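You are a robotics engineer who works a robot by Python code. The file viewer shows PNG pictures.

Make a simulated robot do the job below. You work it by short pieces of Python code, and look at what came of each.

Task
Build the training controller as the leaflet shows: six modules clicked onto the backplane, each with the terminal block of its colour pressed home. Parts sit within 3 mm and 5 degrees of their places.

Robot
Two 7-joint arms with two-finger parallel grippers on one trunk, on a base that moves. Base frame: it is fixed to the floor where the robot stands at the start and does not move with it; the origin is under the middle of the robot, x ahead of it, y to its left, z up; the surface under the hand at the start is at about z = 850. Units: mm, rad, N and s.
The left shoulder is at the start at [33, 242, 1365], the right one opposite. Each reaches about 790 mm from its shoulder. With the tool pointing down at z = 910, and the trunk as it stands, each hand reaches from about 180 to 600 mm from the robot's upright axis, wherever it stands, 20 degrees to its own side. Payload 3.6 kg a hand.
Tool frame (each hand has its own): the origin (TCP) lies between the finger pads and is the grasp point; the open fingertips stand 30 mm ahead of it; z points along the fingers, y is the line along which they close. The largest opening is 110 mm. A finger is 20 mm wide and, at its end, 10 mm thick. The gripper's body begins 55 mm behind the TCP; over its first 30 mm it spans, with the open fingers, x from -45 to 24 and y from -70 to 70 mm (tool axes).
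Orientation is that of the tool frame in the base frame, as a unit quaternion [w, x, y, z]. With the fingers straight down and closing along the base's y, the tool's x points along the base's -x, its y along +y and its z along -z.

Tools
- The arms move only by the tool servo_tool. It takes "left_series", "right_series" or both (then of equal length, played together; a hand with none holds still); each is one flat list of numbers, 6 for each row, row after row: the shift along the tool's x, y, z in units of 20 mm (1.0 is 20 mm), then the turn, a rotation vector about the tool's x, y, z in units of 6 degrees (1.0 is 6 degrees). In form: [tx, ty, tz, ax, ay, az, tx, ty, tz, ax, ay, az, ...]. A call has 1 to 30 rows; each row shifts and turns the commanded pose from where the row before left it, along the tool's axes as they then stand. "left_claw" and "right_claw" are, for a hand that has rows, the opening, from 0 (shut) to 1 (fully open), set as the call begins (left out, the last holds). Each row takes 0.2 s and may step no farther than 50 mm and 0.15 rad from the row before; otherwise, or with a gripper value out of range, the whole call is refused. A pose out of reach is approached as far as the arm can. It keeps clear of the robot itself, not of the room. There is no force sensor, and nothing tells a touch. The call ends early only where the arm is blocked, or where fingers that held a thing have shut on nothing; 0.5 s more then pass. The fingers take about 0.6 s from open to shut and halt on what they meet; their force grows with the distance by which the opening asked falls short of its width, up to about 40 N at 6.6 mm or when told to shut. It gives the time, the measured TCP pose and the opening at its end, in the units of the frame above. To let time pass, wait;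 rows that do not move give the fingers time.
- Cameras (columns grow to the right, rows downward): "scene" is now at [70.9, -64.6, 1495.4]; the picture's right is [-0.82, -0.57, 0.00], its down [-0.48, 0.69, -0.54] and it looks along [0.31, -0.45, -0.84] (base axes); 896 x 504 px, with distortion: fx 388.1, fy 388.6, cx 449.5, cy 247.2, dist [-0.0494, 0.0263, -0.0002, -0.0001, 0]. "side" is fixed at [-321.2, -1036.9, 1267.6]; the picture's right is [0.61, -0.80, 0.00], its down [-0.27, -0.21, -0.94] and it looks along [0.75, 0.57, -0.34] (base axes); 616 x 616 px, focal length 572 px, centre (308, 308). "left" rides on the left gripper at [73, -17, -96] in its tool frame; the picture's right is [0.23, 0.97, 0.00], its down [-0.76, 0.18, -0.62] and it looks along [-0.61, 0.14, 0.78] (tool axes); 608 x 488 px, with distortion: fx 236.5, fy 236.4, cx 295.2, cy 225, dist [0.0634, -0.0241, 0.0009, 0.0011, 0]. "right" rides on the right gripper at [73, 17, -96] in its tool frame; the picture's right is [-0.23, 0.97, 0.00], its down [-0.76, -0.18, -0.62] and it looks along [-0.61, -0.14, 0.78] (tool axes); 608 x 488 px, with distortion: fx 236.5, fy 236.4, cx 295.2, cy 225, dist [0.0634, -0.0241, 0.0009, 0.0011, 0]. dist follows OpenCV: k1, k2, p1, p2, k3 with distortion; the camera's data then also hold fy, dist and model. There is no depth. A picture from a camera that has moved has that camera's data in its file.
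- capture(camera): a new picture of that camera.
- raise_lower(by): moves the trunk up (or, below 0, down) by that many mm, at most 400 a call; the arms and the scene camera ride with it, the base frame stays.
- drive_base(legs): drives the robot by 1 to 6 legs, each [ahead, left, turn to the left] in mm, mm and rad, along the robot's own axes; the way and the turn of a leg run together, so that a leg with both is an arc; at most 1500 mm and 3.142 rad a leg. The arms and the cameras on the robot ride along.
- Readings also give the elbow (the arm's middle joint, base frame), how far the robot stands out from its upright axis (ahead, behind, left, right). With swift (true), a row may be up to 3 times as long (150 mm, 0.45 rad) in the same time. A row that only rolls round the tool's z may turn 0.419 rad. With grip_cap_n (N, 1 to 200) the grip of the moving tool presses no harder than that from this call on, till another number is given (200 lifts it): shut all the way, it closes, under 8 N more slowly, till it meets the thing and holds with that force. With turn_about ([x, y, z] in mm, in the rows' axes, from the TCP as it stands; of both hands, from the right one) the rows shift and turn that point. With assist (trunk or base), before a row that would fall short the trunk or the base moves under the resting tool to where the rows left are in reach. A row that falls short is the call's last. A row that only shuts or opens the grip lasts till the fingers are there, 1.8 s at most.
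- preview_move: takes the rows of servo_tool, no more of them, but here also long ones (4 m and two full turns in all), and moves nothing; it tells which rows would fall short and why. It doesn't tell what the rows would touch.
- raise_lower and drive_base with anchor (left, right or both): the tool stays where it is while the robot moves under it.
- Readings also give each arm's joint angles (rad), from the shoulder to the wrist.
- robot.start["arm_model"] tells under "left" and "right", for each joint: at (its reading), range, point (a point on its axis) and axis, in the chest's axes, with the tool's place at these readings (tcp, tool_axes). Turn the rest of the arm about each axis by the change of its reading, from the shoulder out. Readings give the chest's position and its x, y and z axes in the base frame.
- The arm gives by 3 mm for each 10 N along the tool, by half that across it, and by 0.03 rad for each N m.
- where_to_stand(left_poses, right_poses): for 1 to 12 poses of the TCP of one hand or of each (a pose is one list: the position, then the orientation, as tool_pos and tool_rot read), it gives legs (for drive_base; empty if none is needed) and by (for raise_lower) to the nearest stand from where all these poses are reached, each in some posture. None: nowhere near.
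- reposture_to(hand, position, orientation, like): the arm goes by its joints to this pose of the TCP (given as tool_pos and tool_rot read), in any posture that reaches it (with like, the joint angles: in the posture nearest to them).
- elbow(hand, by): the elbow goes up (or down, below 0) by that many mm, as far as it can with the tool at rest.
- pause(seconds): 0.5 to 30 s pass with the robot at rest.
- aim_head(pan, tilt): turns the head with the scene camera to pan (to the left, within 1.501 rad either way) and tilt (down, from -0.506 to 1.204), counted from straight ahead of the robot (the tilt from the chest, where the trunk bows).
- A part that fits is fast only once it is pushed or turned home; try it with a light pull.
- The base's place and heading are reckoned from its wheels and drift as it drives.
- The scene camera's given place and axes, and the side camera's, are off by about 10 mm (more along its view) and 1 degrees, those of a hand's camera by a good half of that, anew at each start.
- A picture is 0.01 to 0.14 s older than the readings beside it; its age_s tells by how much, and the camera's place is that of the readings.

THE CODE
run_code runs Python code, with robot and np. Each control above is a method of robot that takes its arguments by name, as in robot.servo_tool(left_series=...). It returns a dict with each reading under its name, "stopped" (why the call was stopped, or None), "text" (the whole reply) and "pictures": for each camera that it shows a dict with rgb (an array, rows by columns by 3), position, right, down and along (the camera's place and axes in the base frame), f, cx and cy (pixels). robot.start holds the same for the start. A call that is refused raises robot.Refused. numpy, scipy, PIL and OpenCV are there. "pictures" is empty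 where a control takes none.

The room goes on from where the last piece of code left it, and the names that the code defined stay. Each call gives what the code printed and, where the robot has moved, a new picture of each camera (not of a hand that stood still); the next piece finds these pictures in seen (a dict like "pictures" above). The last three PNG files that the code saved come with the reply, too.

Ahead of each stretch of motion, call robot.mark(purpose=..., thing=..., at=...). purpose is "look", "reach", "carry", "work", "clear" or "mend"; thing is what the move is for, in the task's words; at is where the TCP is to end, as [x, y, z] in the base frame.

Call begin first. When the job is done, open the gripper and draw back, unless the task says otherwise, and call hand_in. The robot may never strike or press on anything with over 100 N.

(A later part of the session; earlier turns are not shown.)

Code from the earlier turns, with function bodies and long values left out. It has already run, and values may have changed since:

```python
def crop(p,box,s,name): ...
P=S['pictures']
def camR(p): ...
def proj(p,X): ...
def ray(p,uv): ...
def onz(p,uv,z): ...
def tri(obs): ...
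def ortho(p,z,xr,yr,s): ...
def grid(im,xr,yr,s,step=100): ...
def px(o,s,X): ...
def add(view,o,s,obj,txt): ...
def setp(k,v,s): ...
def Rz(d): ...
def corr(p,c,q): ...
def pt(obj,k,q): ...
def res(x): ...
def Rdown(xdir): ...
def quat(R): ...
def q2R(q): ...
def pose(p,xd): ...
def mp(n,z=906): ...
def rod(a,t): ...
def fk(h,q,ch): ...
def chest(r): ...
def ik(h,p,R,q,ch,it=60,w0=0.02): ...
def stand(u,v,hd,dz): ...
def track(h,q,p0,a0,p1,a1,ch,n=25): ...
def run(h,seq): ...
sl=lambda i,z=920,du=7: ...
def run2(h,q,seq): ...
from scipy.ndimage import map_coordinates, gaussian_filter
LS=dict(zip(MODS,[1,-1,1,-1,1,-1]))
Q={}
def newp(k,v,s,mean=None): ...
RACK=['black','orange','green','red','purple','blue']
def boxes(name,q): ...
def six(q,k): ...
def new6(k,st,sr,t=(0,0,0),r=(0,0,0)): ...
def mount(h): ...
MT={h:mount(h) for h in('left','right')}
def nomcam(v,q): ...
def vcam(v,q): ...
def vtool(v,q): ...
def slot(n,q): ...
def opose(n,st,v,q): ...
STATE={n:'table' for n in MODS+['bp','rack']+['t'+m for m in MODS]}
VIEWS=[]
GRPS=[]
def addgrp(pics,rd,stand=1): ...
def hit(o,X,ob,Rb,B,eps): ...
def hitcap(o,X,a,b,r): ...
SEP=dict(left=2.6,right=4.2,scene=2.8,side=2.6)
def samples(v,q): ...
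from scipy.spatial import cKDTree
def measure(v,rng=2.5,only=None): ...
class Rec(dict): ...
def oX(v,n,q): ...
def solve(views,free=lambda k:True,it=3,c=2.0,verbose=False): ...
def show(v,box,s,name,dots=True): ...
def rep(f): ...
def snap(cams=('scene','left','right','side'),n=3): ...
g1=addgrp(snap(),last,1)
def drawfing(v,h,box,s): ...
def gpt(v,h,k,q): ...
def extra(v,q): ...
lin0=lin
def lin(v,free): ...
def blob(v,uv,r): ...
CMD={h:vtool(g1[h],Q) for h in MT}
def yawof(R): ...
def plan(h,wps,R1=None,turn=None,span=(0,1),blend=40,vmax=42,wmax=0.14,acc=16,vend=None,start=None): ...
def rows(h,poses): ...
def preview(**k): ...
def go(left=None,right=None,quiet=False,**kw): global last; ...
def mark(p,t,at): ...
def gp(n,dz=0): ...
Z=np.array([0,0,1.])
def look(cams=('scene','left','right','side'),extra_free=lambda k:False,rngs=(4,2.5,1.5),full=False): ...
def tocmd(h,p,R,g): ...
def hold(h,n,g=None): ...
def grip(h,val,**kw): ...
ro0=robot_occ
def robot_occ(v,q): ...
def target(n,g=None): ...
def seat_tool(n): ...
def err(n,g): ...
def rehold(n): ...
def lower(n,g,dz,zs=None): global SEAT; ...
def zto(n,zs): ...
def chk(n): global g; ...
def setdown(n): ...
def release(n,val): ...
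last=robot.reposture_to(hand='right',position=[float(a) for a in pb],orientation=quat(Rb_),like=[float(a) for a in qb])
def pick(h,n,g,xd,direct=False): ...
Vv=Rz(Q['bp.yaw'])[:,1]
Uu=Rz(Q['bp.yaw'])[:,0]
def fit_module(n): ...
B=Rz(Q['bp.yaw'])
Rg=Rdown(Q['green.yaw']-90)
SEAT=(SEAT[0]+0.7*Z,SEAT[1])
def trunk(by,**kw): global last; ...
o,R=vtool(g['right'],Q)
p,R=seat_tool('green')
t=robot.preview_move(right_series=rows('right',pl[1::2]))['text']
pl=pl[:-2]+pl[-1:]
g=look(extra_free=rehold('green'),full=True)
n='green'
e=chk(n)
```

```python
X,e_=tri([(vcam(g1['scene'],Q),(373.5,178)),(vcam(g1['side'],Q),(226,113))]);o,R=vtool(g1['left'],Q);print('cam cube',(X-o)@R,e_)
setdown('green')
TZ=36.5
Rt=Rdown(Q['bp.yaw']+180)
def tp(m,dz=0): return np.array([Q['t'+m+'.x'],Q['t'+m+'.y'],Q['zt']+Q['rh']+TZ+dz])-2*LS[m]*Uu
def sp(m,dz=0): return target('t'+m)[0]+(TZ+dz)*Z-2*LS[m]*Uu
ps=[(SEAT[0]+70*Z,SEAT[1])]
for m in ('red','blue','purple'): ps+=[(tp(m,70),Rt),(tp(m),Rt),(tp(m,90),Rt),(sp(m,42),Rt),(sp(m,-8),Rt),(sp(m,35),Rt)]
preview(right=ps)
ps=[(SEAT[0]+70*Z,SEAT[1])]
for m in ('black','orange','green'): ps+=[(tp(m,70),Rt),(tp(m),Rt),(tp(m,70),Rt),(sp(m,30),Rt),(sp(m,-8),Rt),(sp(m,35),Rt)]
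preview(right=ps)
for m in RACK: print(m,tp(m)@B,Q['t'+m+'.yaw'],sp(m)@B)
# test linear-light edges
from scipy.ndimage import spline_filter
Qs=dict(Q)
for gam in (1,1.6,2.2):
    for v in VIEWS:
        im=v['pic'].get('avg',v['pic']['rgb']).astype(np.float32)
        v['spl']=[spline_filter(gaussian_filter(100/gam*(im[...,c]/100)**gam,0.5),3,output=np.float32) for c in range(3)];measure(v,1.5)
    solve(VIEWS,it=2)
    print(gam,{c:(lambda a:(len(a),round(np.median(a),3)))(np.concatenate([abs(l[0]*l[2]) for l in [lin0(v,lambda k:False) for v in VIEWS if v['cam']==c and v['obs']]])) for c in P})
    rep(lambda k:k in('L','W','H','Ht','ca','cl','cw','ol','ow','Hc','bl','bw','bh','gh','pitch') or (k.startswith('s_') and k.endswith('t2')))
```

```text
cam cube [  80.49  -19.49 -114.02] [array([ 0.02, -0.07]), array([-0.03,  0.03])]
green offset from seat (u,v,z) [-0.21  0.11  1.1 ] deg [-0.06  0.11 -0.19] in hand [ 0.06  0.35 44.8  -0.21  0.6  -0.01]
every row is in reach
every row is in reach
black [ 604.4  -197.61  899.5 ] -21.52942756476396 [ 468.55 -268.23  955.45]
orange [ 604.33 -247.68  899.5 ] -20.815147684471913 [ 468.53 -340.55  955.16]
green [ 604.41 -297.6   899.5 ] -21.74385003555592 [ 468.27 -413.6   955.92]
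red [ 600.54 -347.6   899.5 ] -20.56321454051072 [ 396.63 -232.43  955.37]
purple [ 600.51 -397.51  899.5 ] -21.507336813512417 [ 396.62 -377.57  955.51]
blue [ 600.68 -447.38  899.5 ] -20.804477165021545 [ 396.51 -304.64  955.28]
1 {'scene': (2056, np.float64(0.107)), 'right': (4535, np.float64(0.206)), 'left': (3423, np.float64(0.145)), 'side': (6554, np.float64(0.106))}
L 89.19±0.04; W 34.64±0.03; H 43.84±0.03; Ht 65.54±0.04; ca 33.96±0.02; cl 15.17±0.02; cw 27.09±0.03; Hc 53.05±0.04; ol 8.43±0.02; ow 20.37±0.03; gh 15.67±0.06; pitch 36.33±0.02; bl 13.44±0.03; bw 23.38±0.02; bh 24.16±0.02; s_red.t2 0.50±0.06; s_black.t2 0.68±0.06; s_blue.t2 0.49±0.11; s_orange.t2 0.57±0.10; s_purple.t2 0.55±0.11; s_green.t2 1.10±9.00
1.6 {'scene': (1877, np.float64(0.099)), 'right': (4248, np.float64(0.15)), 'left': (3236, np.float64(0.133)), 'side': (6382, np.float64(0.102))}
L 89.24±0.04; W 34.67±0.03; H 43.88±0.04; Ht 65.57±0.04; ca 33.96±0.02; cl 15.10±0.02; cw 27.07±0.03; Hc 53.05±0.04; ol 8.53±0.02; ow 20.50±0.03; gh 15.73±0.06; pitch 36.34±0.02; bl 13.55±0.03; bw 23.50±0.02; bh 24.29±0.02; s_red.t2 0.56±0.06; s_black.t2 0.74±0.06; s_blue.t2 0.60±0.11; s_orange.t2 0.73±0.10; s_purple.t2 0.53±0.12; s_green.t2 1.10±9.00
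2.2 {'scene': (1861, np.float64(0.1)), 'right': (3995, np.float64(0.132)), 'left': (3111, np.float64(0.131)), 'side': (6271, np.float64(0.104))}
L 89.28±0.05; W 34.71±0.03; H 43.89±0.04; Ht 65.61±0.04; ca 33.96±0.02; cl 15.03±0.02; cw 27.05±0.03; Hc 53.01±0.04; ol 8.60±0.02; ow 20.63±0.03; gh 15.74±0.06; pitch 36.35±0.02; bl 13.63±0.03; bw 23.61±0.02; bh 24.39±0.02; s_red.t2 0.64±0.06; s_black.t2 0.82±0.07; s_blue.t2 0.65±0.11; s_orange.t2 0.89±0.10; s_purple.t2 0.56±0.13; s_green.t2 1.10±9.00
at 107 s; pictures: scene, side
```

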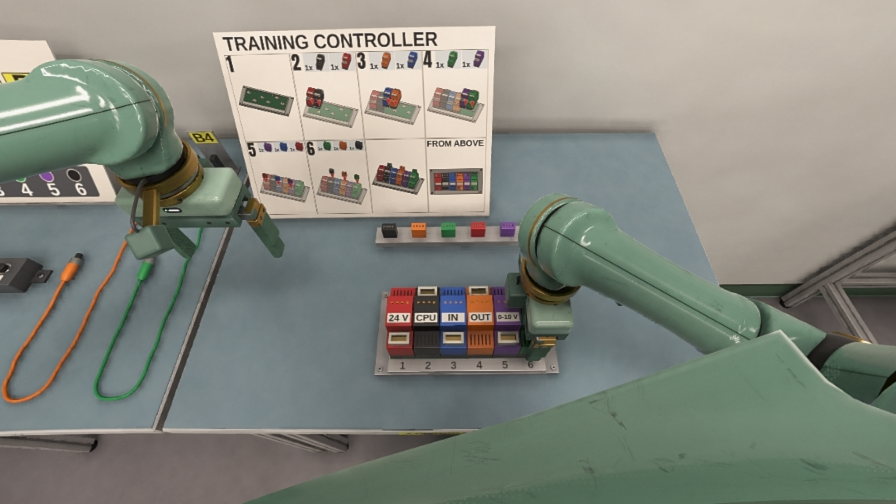

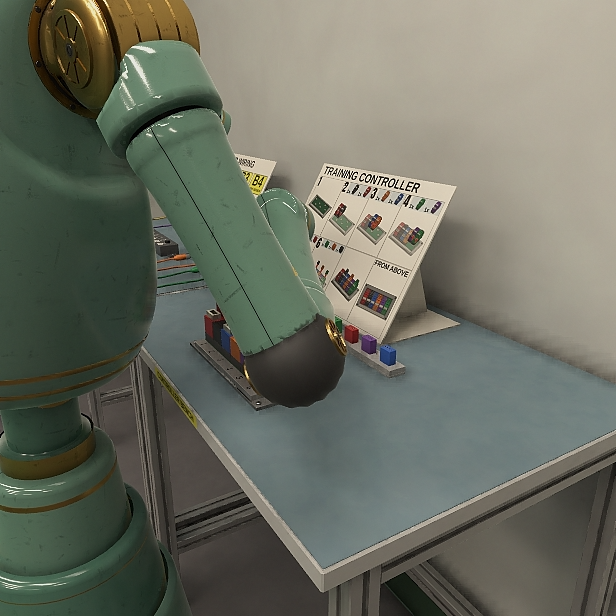

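```python
def measure(v,rng=2.5,only=None):
    cam,E,s=samples(v,Q);sep=SEP[v['cam']]
    good=s['end']>sep*0.6
    if not good.any(): v['obs']={};return
    pr=cKDTree(s['uv']).query_pairs(max(sep,min(rng,4)),output_type='ndarray')
    b=(s['eid'][pr[:,0]]!=s['eid'][pr[:,1]])&(abs((s['nr'][pr[:,0]]*s['nr'][pr[:,1]]).sum(1))>0.8)&(abs(((s['uv'][pr[:,0]]-s['uv'][pr[:,1]])*s['nr'][pr[:,0]]).sum(1))>0.4)
    good[pr[b].ravel()]=False
    if 'spl' not in v:
        im=v['pic'].get('avg',v['pic']['rgb']).astype(np.float32)
        v['spl']=[spline_filter(gaussian_filter(100/2.2*(im[...,c]/100)**2.2,0.5),3,output=np.float32) for c in range(3)]
    ts=np.arange(-rng-0.75,rng+0.76,0.25);obs={}
    for ei in np.unique(s['eid'][good]):
        e=E[ei]
        if only and e['n'] not in only: continue
        I=np.where(good&(s['eid']==ei))[0]
        if len(I)<3: continue
        chunks=np.array_split(I,max(1,round(len(I)/14)))
        for J in chunks:
            pts=s['uv'][J,None]+ts[None,:,None]*s['nr'][J,None]
            prof=np.stack([map_coordinates(c,[pts[...,1],pts[...,0]],order=3,prefilter=False,mode='nearest').mean(0) for c in v['spl']],-1)
            prof=prof/np.maximum(prof.mean(0)*2.2/100,0.03)**(1.2/2.2)
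            g=np.linalg.norm(prof[2:]-prof[:-2],axis=1)*2;t=ts[1:-1]
            pk=np.where((g[1:-1]>g[:-2])&(g[1:-1]>=g[2:]))[0]+1
            if not len(pk): continue
            k=pk[np.argmax(g[pk]*np.exp(-0.5*(t[pk]/rng)**2))]
            if g[k]<(4.5 if v['cam']=='right' else 7): continue
            off=t[k]+0.25*0.5*(g[k-1]-g[k+1])/(g[k-1]-2*g[k]+g[k+1]);j=J[len(J)//2]
            sg=np.hypot(0.2,4/g[k])*(1.6 if e['crease'] else 1)*max(1,(8/len(J))**0.5)*max(1,len(chunks)/3)**0.35
            obs.setdefault(e['n'],[]).append(np.r_[e['bi'],s['S'][j],s['uv'][j]+off*s['nr'][j],s['nr'][j],sg])
    v['obs']={n:np.array(a) for n,a in obs.items()}
for v in VIEWS: measure(v,1.5)
solve(VIEWS,it=2)
mark('clear','green module',SEAT[0]+58*Z)
release('green',1.0)
go(right=plan('right',[SEAT[0]+60*Z],vmax=30,acc=20))
pl=plan('right',[tp('red',78),tp('red',30)],Rt,span=(0.03,0.9),blend=25)
t=robot.preview_move(right_series=rows('right',pl))['text'];print(len(pl),t);assert 'every row' in t
OPEN=40/110
mark('reach','red terminal block',tp('red'))
go(right=pl,right_claw=OPEN)
g=look(extra_free=lambda k:k.startswith('s_'),full=True);rep(lambda k:k.startswith(('s_','tred')) and '.r' not in k)
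o,R=vtool(g['right'],Q);print((tp('red')-o)@R)
show(g['right'],(100,0,500,330),3,'a.png')
```

```text
Traceback (most recent call last):
  File "code49", line 35, in <module>
    release('green',1.0)
    ~~~~~~~^^^^^^^^^^^^^
  File "code25", line 5, in release
    h=STATE[n][1];p,R=SEAT;setdown(n);go(**{h:[(p+0.5*Z,R)]*2,h+'_claw':val})
                           ~~~~~~~^^^
  File "code25", line 3, in setdown
    e=err(n,g);new6('s_'+n,1.0,0.7,e);STATE[n]=('set','s_'+n)
  File "code21", line 13, in err
    h=STATE[n][1];ob,Rb=opose(n,g[h]['state'][n],g[h],Q);ot,Rt=target(n);B=Rz(Q['bp.yaw'])
                                ~^^^
KeyError: 's_green'
at 107 s; pictures: none, as the robot has not moved
```

```python
mark('clear','green module',SEAT[0]+60*Z)
go(right=[(SEAT[0],SEAT[1])]*2,right_claw=1.0)
go(right=plan('right',[SEAT[0]+60*Z],vmax=30,acc=20))
pl=plan('right',[tp('red',78),tp('red',30)],Rt,span=(0.03,0.9),blend=25)
t=robot.preview_move(right_series=rows('right',pl))['text'];print(len(pl),t);assert 'every row' in t
OPEN=40/110
mark('reach','red terminal block',tp('red'))
go(right=pl,right_claw=OPEN)
g=look(extra_free=lambda k:k.startswith('s_'),full=True);rep(lambda k:k.startswith(('s_','tred')) and '.r' not in k)
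o,R=vtool(g['right'],Q);print((tp('red')-o)@R)
show(g['right'],(100,0,500,330),3,'a.png')
```

```text
right 2 rows t 107.3 pos [250.6, -544.4, 911.1] meas-cmd [ 0.85  0.07 -0.66] [-0.16 -0.   -0.41] grip 109.6 q [ 0.14  0.57 -0.63  2.24  1.46 -2.42  0.51] chest 1303.3
right 4 rows t 108.5 pos [250.8, -543.7, 971.0] meas-cmd [ 1.05  0.77 -0.76] [-0.16 -0.   -0.32] grip 109.6 q [ 0.42  0.74 -0.82  2.37  1.78 -2.47  0.83] chest 1303.9
16 every row is in reach
right 16 rows t 112.3 pos [433.1, -543.3, 927.1] meas-cmd [ 1.75  0.11 -2.29] [ 0.23 -0.04 -0.11] grip 40.4 q [ 0.73  0.44 -0.83  1.59  1.54 -2.18  1.81] chest 1303.1
v42scene n115 med0.15 | v42left n69 med0.11 | v42right n132 med0.18 | v42side n146 med0.11
left fit [ 447.85 -197.57 1022.19] fit-cmd [-0.05 -0.3  -0.67] [ 0.04  0.08 -0.01]
right fit [ 432.6  -544.43  926.82] fit-cmd [ 1.25 -1.01 -2.57] [ 0.28  0.05 -0.08]
tred.x 433.20±0.11; tred.y -544.15±0.11; tred.yaw -20.49±0.20; s_red.t0 0.22±0.04; s_red.t1 0.06±0.07; s_red.t2 0.56±0.06; s_black.t0 0.12±0.04; s_black.t1 -0.28±0.08; s_black.t2 0.73±0.06; s_blue.t0 0.05±0.08; s_blue.t1 -0.22±0.32; s_blue.t2 0.56±0.09; s_orange.t0 -0.15±0.08; s_orange.t1 -0.38±0.33; s_orange.t2 0.77±0.09; s_purple.t0 -0.09±0.11; s_purple.t1 -0.38±0.28; s_purple.t2 0.60±0.10; s_green.t0 0.08±0.26; s_green.t1 0.41±0.39; s_green.t2 0.66±0.22
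[ 1.47  0.36 27.45]
at 112 s; pictures: scene, right, side, a.png
```

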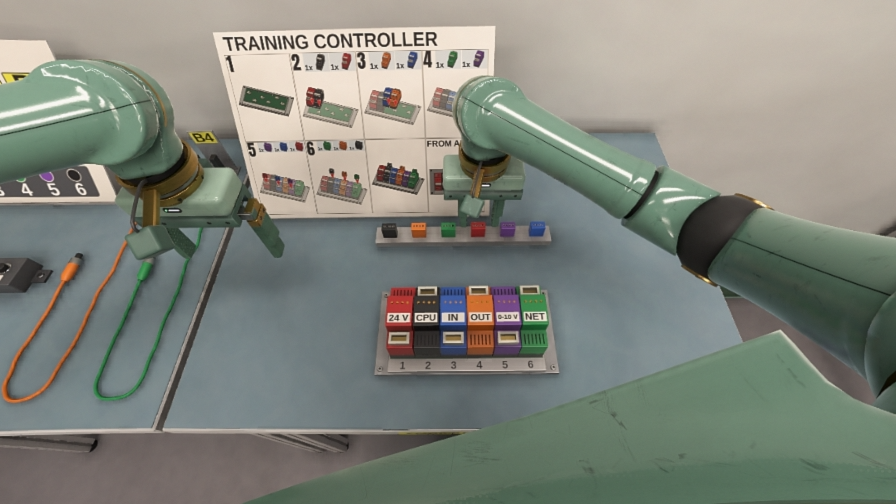

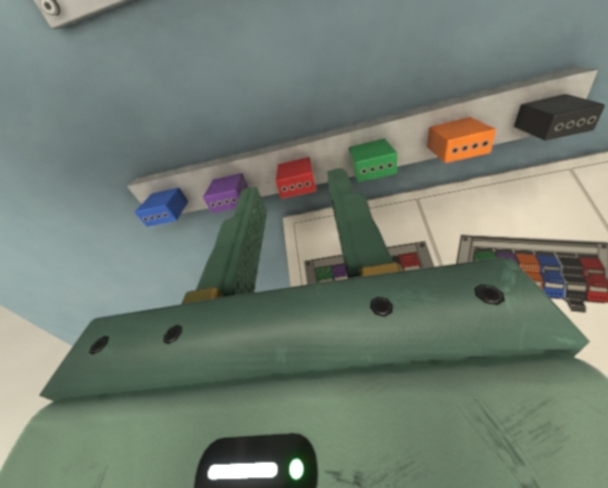

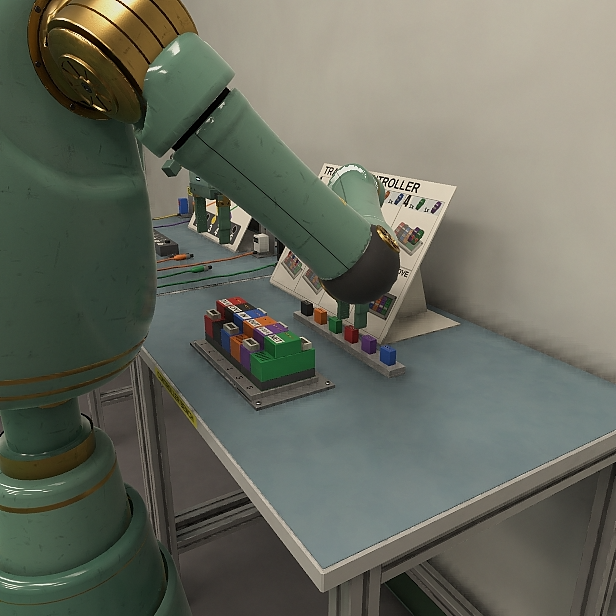

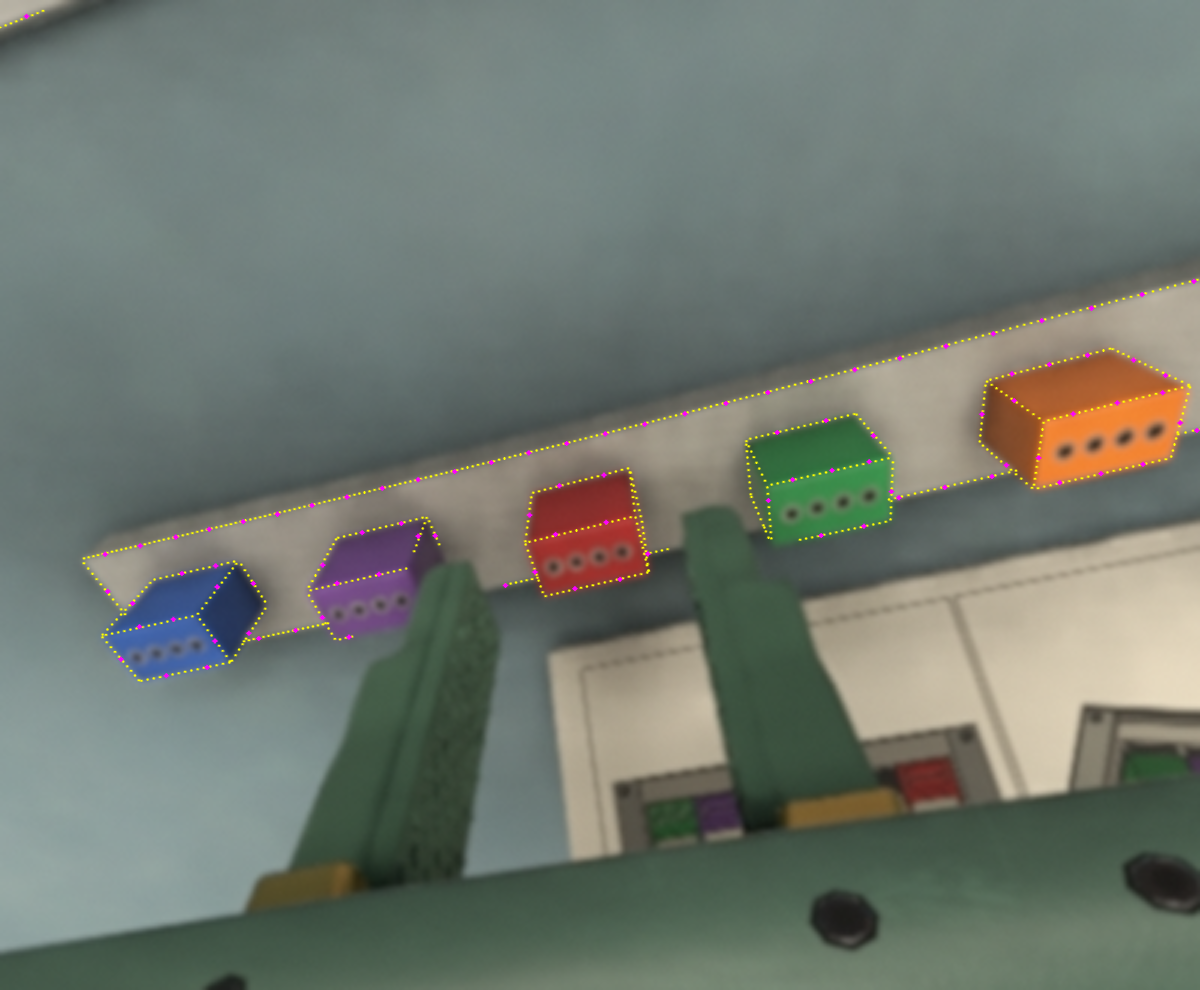

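```python
def robot_occ(v,q):
    bx,caps=ro0(v,q)
    if v['cam'] in MT:
        b=bx[0 if v['cam']=='left' else 1][2];b[4]=[-45,-58,-115,23.3,58,-56];w=v['rd'][v['cam']+'_grip_width']/2
        if w<14:
            w=12.4;b[:4]=[[-11,w,-55,11,w+11.5,31.5],[-11,-w-11.5,-55,11,-w,31.5],[-11,w,-55,12,w+17,8],[-11,-w-17,-55,12,-w,8]]
    return bx,caps
def pick_block(m,g0_):
    global g
    n='t'+m;h='right'
    p,R=tocmd(h,tp(m),Rt,g0_);go(right=plan(h,[p],R,vmax=16,acc=10))
    grip(h,0);assert 20<last['right_grip_width']<25
    ob,Rb=opose(n,'table',None,Q);STATE[n]=None
    g=look((h,));o,R=vtool(g[h],Q);t=R.T@(ob-o);print('expected in hand',t);t[1]=0
    new6('h_'+n,(0.7,0.3,0.25),(0.3,1.0,0.3),t);STATE[n]=('held',h,'h_'+n,np.round(R.T@Rb));g[h]['state']=dict(STATE)
    for r_ in (2.5,1.5): measure(g[h],r_);solve([g[h]],lambda k:k.startswith('h_'+n))
    rep(lambda k:k.startswith('h_'+n))
pick_block('red',g)
show(g['right'],(220,130,380,260),8,'a.png')
```

```text
right 4 rows t 113.4 pos [431.1, -543.0, 899.1] meas-cmd [ 1.02 -0.6  -2.85] [-0.1  -0.11 -0.3 ] grip 40.4 q [ 0.69  0.42 -0.84  1.53  1.43 -2.1   1.73] chest 1303.1
right 1 rows t 114.4 pos [431.4, -543.2, 899.6] meas-cmd [ 1.32 -0.8  -2.35] [-0.1  -0.11 -0.3 ] grip 22.5 q [ 0.69  0.41 -0.84  1.53  1.43 -2.1   1.74] chest 1303.1
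v43right n134 med0.21
right fit [ 431.07 -542.42  899.61] fit-cmd [ 0.99 -0.01 -2.33] [-0.19 -0.06 -0.18]
expected in hand [-2.44 -0.58 36.75]
h_tred.t0 -2.72±0.19; h_tred.r0 -0.01±0.28; h_tred.t1 0.03±0.17; h_tred.r1 -0.39±0.51; h_tred.t2 36.73±0.24; h_tred.r2 0.03±0.29
at 114 s; pictures: scene, right, side, a.png
```

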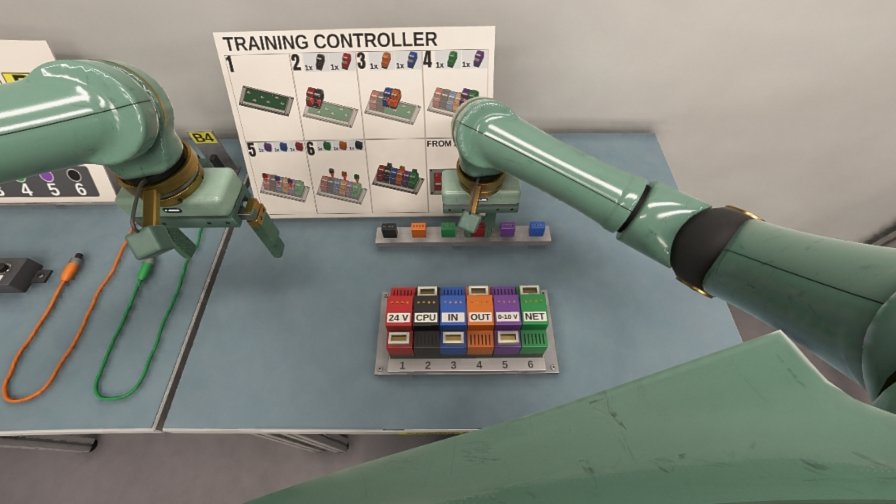

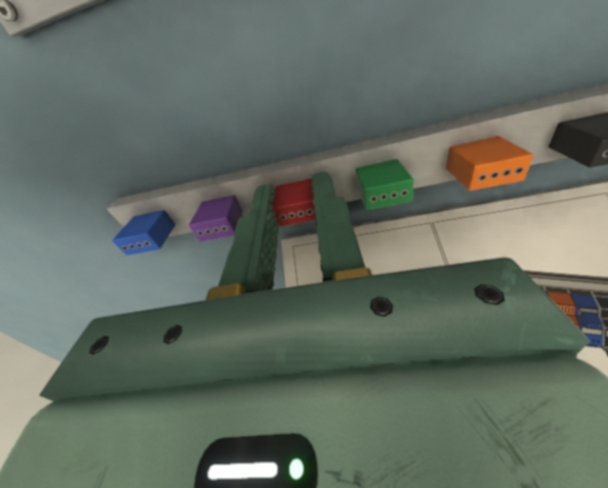

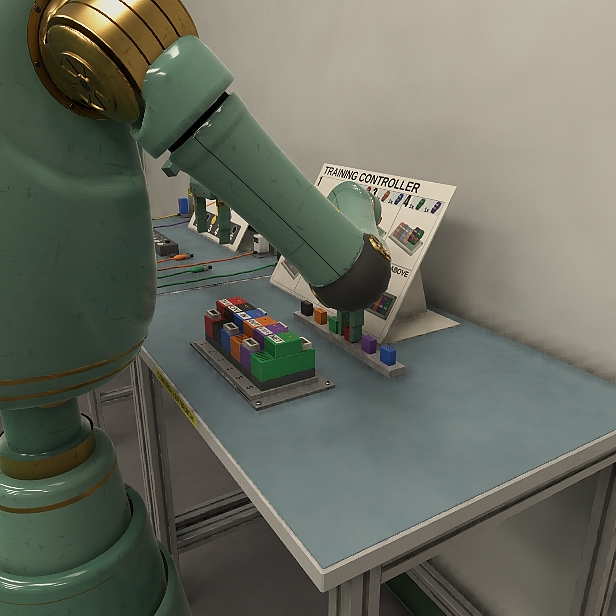

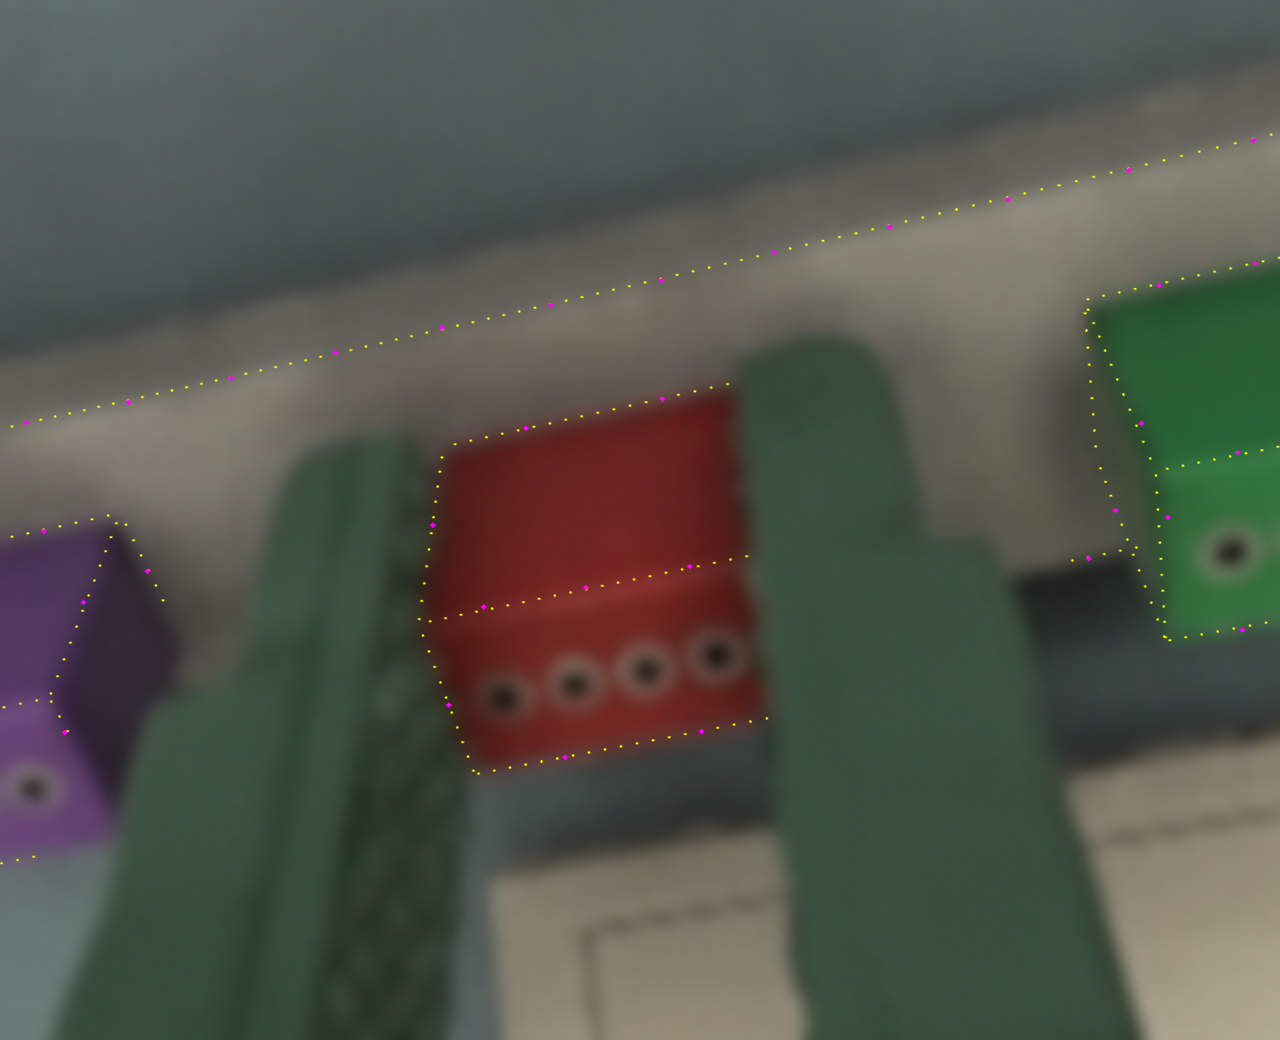

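```python
def rehold(n):
    _,h,key,R0=STATE[n];k2=f'h_{n}{len(GRPS)}'
    new6(k2,(0.5,0.2,0.5),(0.3,0.8,0.3),[Q[f'{key}.t{i}'] for i in range(3)],[Q[f'{key}.r{i}'] for i in range(3)]);STATE[n]=('held',h,k2,R0);return lambda k:k.startswith(k2)
def carry_block(m,hover=17):
    global g
    n='t'+m;p,R=tocmd('right',*seat_tool(n),g);c=CMD['right'][0]
    wp=[c+85*Z,p+47*Z-2*Uu,p+hover*Z] if LS[m]>0 else [c+70*Z,p+42*Z+3*Uu,p+hover*Z]
    pl=plan('right',wp,R,span=(0.2,0.8),blend=30,vmax=36,acc=12)
    t=robot.preview_move(right_series=rows('right',pl))['text'];print(len(pl),t);assert 'every row' in t
    mark('carry',m+' terminal block',seat_tool(n)[0])
    go(right=pl)
    g=look(extra_free=rehold(n),full=True);return err(n,g)
e=carry_block('red')
show(g['right'],(130,60,450,300),4.5,'a.png');show(g['side'],(170,250,330,400),6,'b.png');show(g['left'],(0,0,200,200),4,'c.png')
```

```text
14 every row is in reach
right 14 rows t 117.8 pos [284.7, -360.6, 974.7] meas-cmd [ 2.38  1.11 -0.28] [-0.08 -0.17 -0.05] grip 22.5 q [ 0.95  0.24 -1.39  1.99  1.78 -2.27  2.71] chest 1303.2
v44scene n59 med0.10 | v44left n70 med0.12 | v44right n142 med0.17 | v44side n139 med0.13
left fit [ 447.91 -197.39 1022.46] fit-cmd [ 0.01 -0.13 -0.4 ] [ 0.06  0.09 -0.03]
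right fit [ 285.01 -360.91  973.53] fit-cmd [ 2.69  0.8  -1.45] [-0.15  0.09  0.04]
tred offset from seat (u,v,z) [ 0.81  1.3  17.86] deg [0.07 0.45 0.25] in hand [-2.35 -0.07 36.76 -0.06 -0.1  -0.01]
at 118 s; pictures: scene, right, side, a.png, b.png, c.png
```

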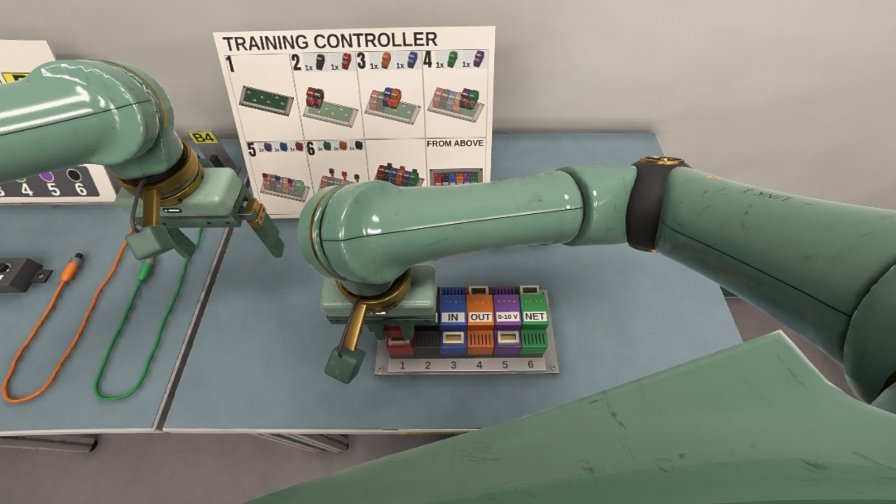

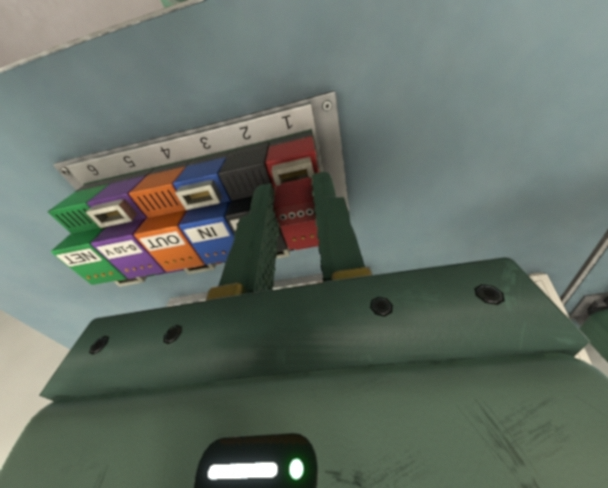

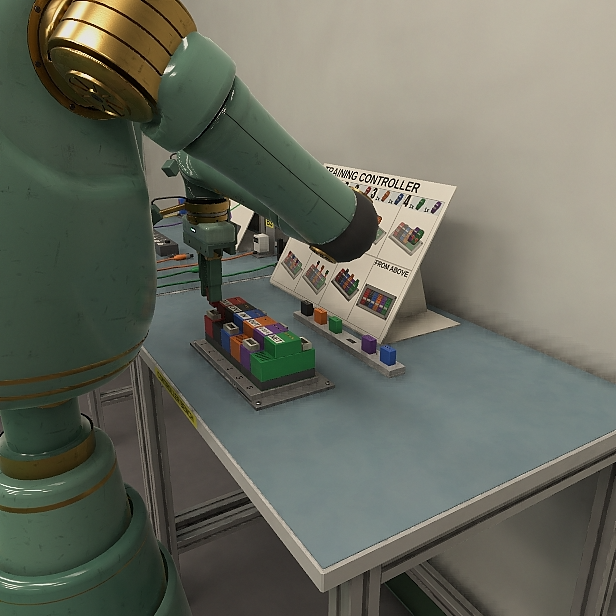

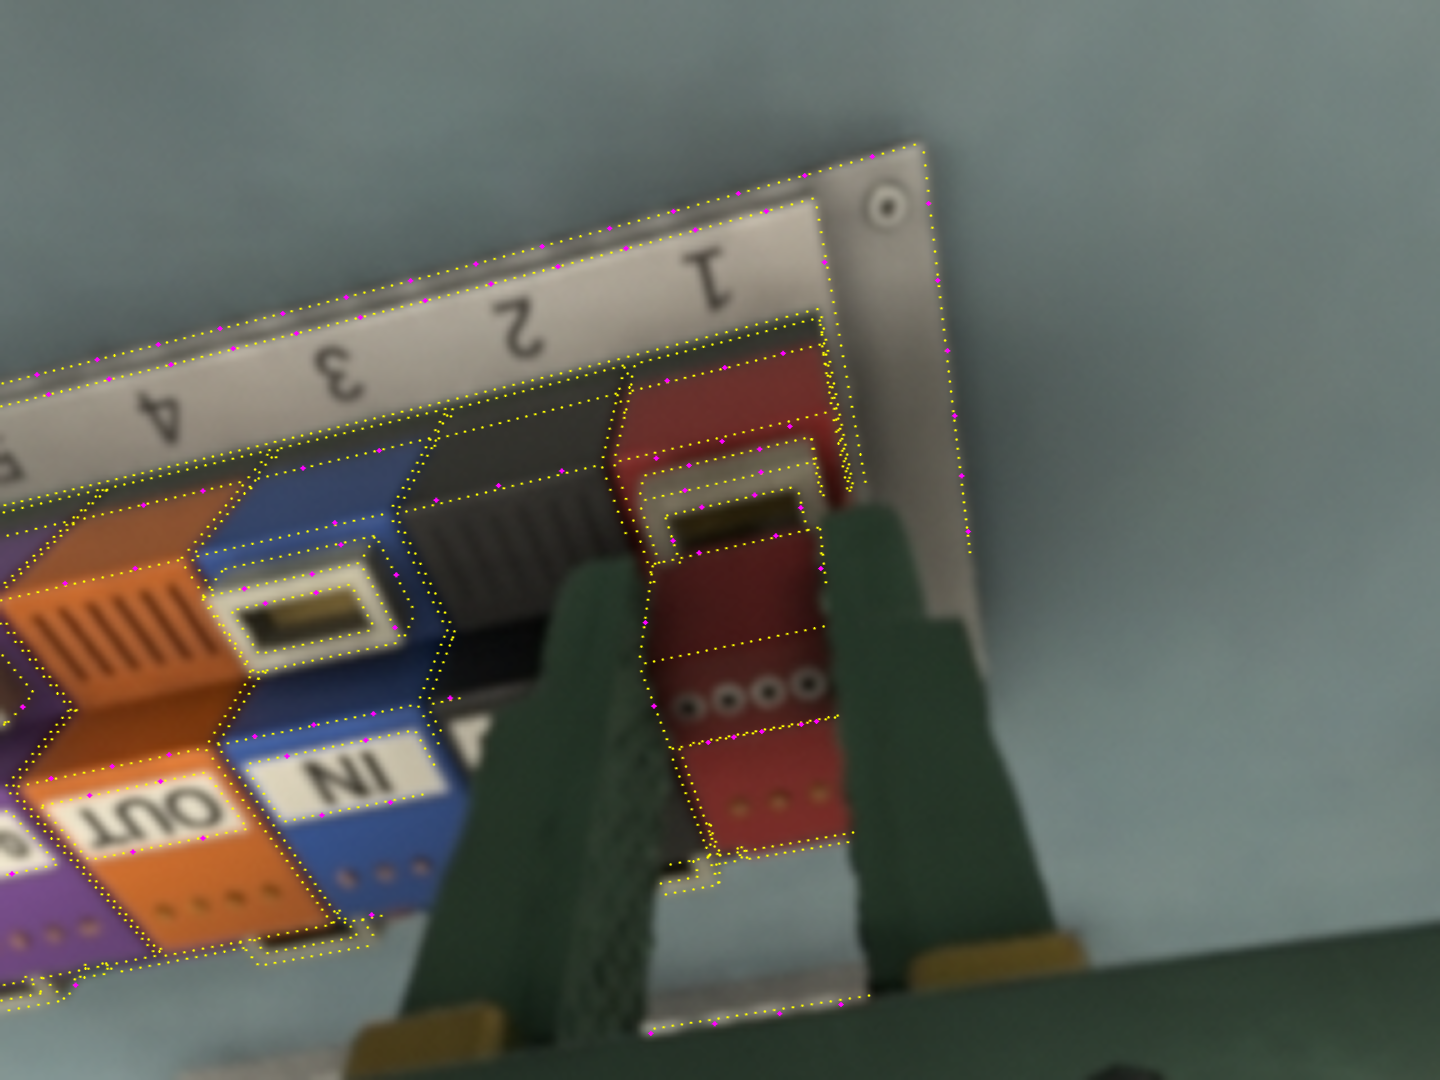

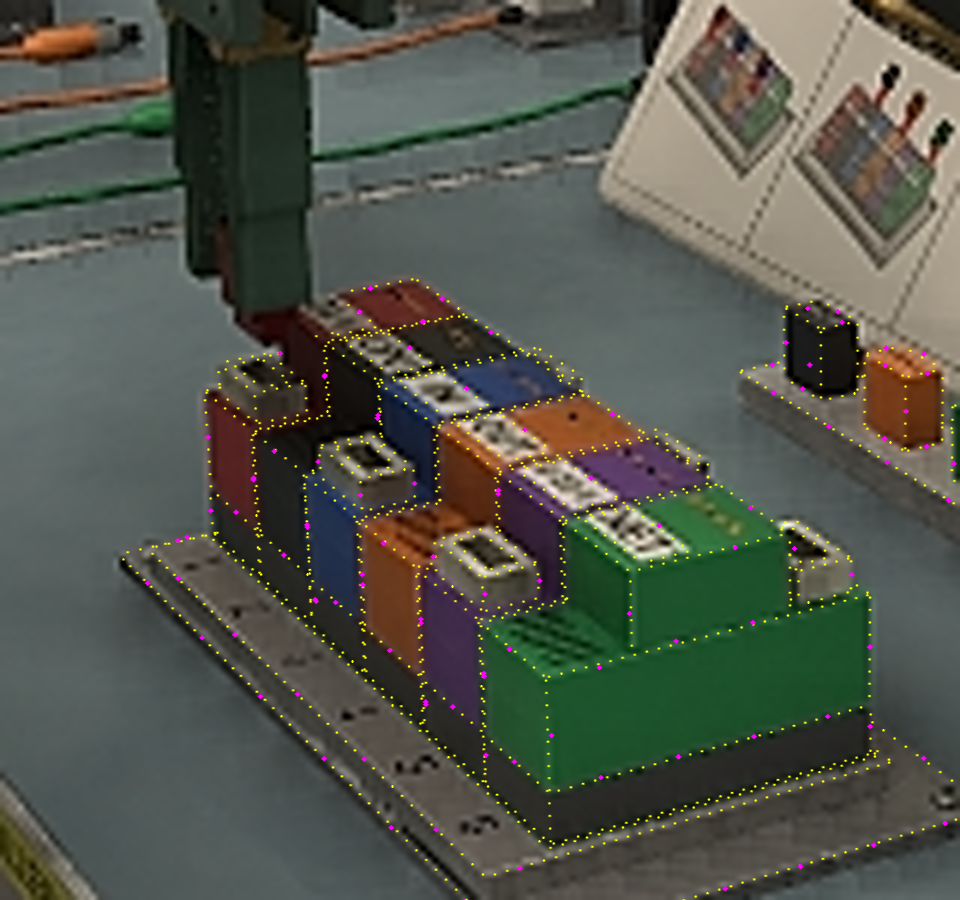

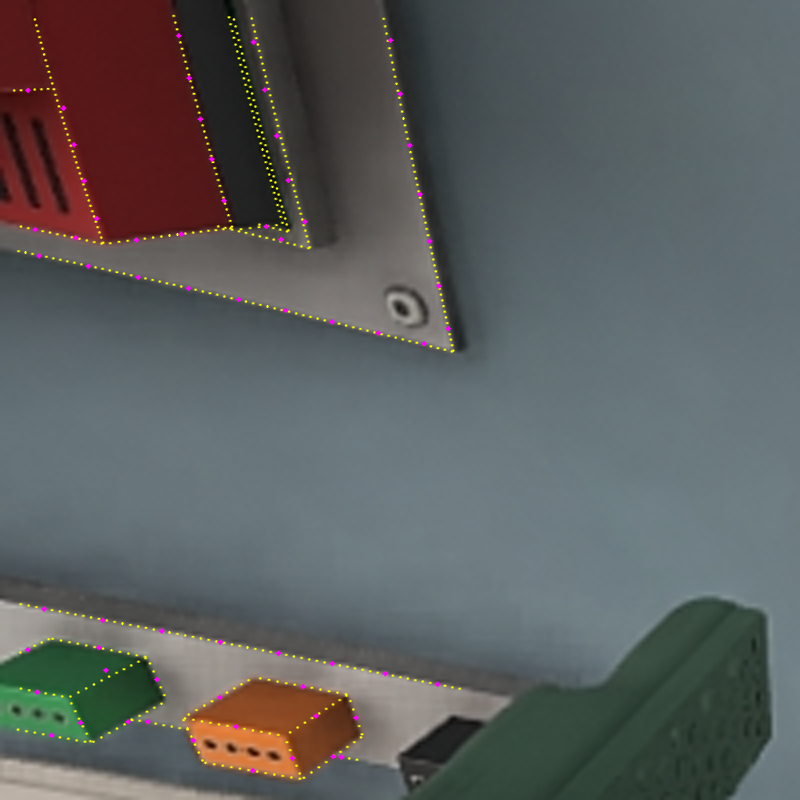

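```python
n='tred'
mark('work','red terminal block',seat_tool(n)[0])
lower(n,g,0,zs=[14.5,11]);e=chk(n)
assert np.hypot(*e[:2])<1.6
lower(n,g,-1.5);e=chk(n)
show(g['right'],(130,60,450,300),4,'a.png');show(g['side'],(170,250,330,400),6,'b.png',False)
```

```text
right 2 rows t 118.6 pos [283.1, -360.7, 966.7] meas-cmd [ 2.26  1.76 -1.41] [-0.12  0.04 -0.27] grip 22.5 q [ 0.94  0.24 -1.4   1.99  1.75 -2.26  2.71] chest 1303.2
v45right n140 med0.12 | v45side n135 med0.14
right fit [ 283.6  -361.2   966.21] fit-cmd [ 2.76  1.27 -1.9 ] [-0.16 -0.02 -0.21]
tred offset from seat (u,v,z) [-0.05  0.32 10.84] deg [ 0.08  0.28 -0.17] in hand [-2.34 -0.22 36.47 -0.11  0.29 -0.08]
right 4 rows t 119.7 pos [282.9, -360.5, 956.8] meas-cmd [2.28 2.16 1.04] [-0.19  0.19 -0.33] grip 22.5 q [ 0.91  0.25 -1.4   1.97  1.7  -2.25  2.68] chest 1303.2
v46right n152 med0.13 | v46side n134 med0.13
right fit [ 282.95 -361.65  955.77] fit-cmd [2.33 1.02 0.01] [-0.16  0.11 -0.36]
tred offset from seat (u,v,z) [-0.79 -0.45  0.11] deg [-0.02  0.17 -0.15] in hand [-1.94 -0.24 36.78 -0.14  0.33 -0.08]
at 120 s; pictures: scene, right, side, a.png, b.png
```

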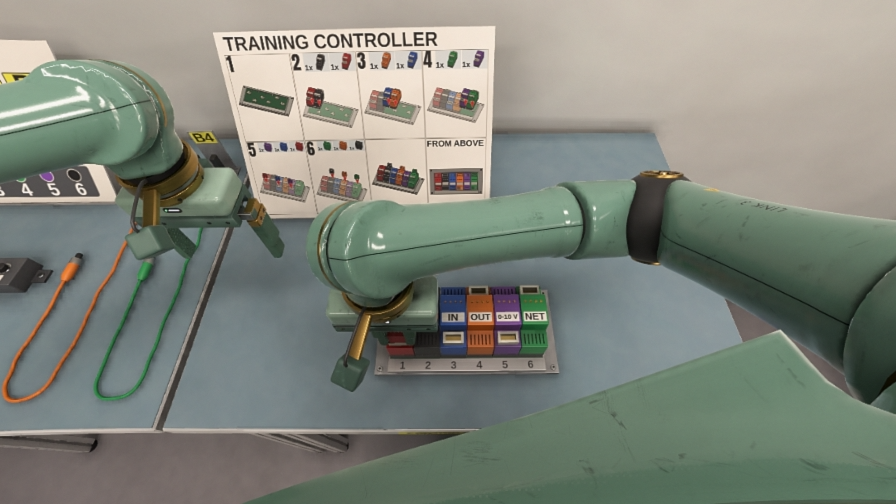

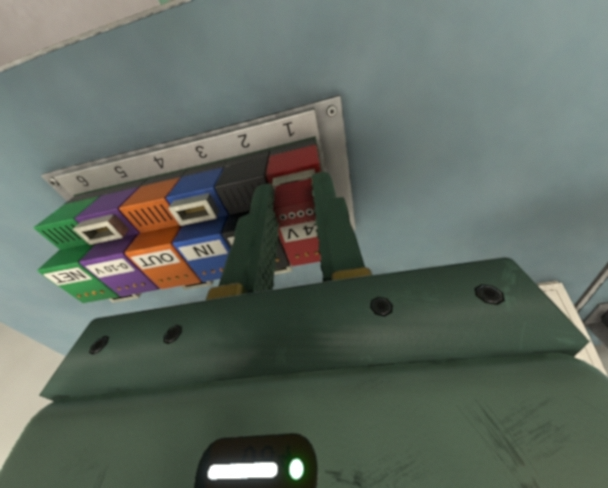

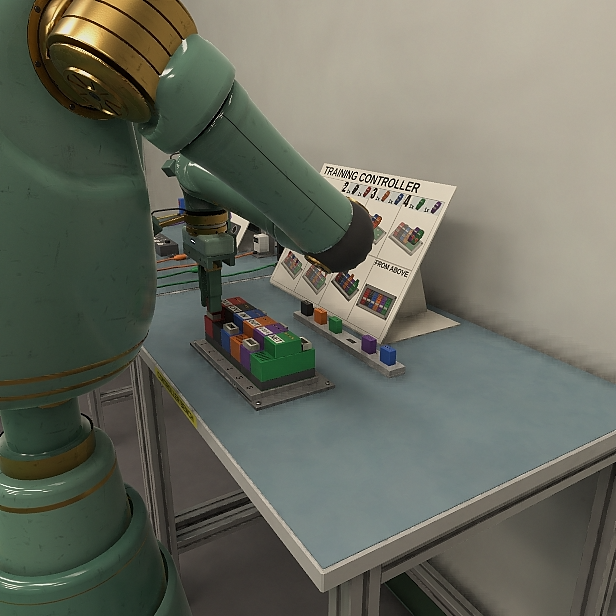

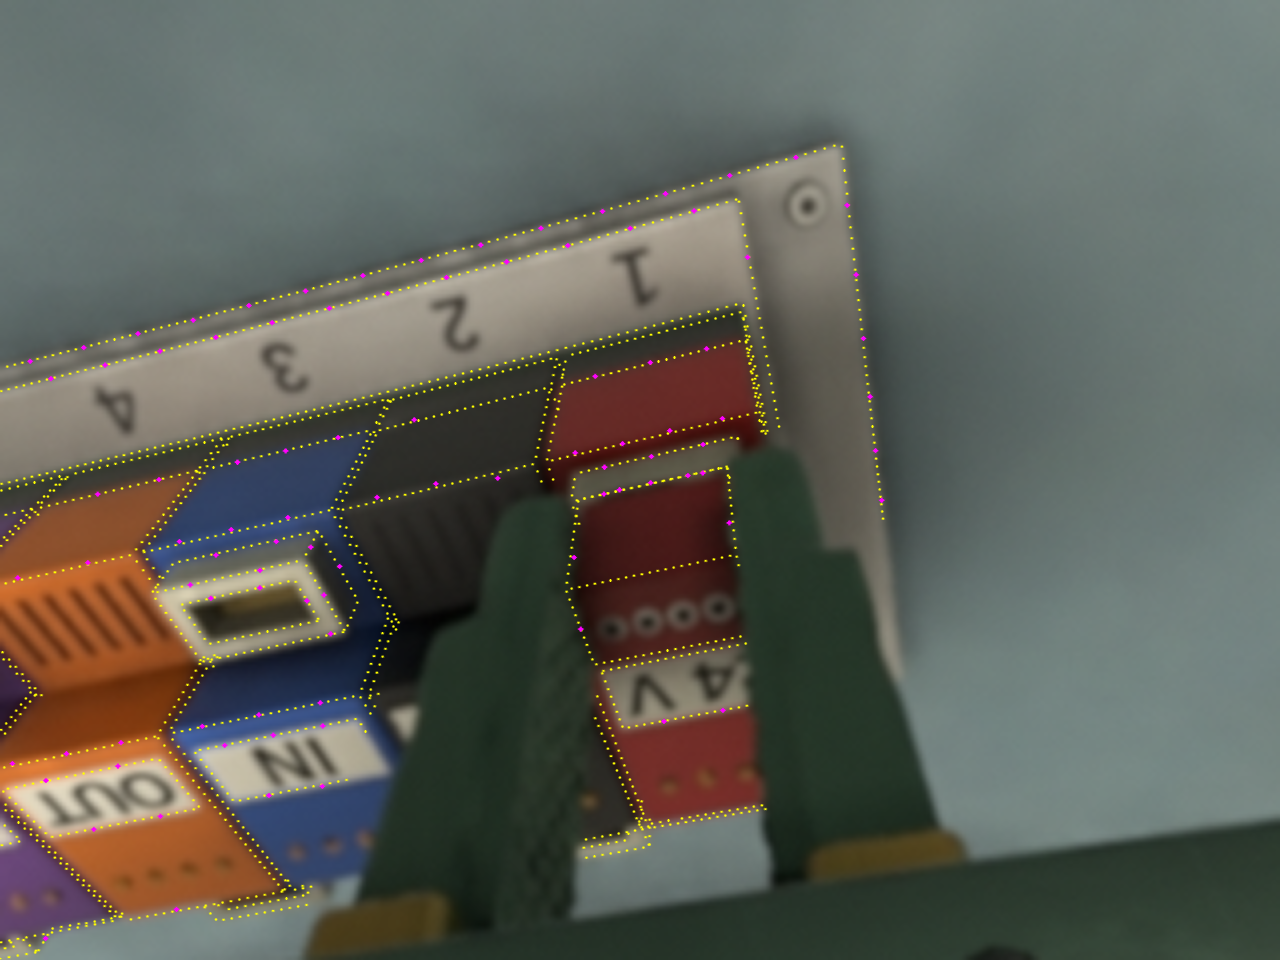

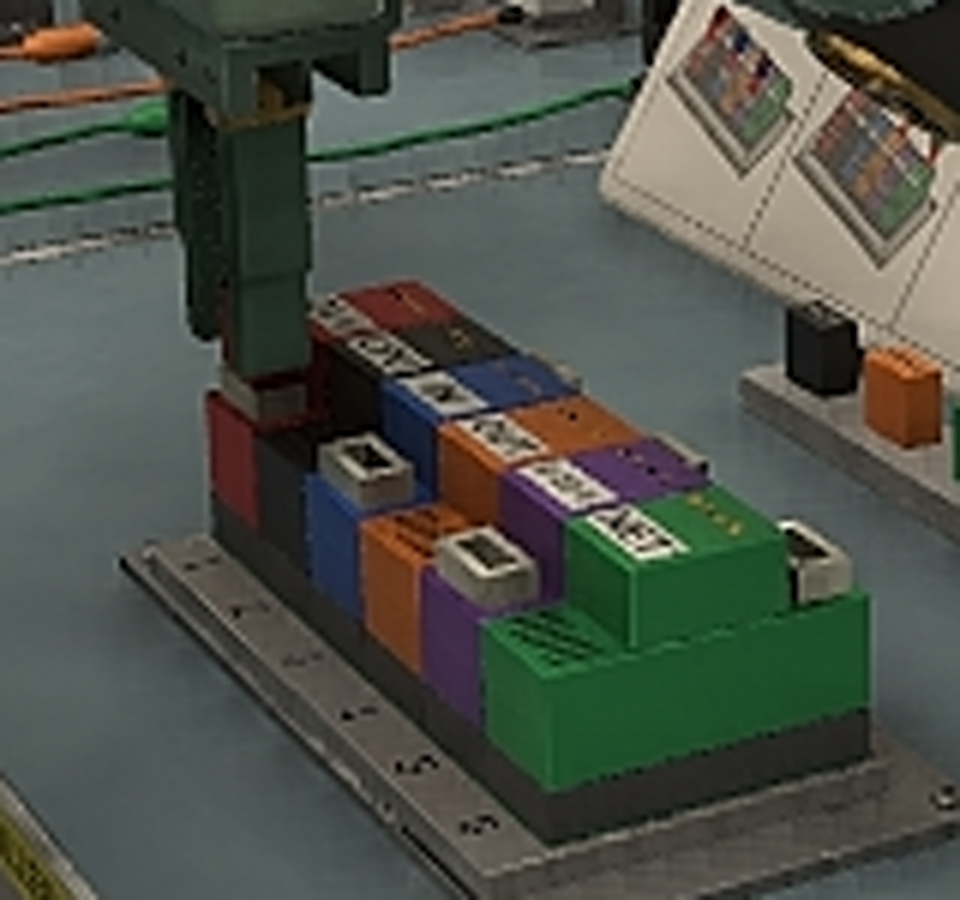

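```python
zto(n,[-4,-6.5,-7.5]);e=chk(n)
zto(n,[-3,0.5,3]);e=chk(n)
```

```text
right 3 rows t 120.4 pos [282.8, -360.5, 956.7] meas-cmd [2.18 2.16 6.94] [-0.21  0.08 -0.33] grip 22.5 q [ 0.89  0.24 -1.39  1.97  1.7  -2.27  2.68] chest 1304.2
v47right n152 med0.13 | v47side n136 med0.13
right fit [ 282.89 -361.57  955.75] fit-cmd [2.26 1.09 5.99] [-0.24  0.03 -0.39]
tred offset from seat (u,v,z) [-0.83 -0.51  0.06] deg [-0.   -0.02 -0.17] in hand [-1.92 -0.33 36.8  -0.2   0.25 -0.09]
right 3 rows t 121.4 pos [282.8, -361.3, 960.2] meas-cmd [ 2.18  1.36 -0.06] [ 0.15  0.13 -0.44] grip 22.5 q [ 0.9   0.25 -1.39  1.98  1.71 -2.26  2.69] chest 1304.0
v48right n147 med0.12 | v48side n137 med0.14
right fit [ 282.64 -361.76  959.49] fit-cmd [ 2.02  0.9  -0.77] [ 0.06  0.11 -0.34]
tred offset from seat (u,v,z) [-0.68 -0.58  3.9 ] deg [ 0.22  0.48 -0.11] in hand [-2.34 -0.28 36.69 -0.18  0.57 -0.09]
at 121 s; pictures: scene, right, side
```

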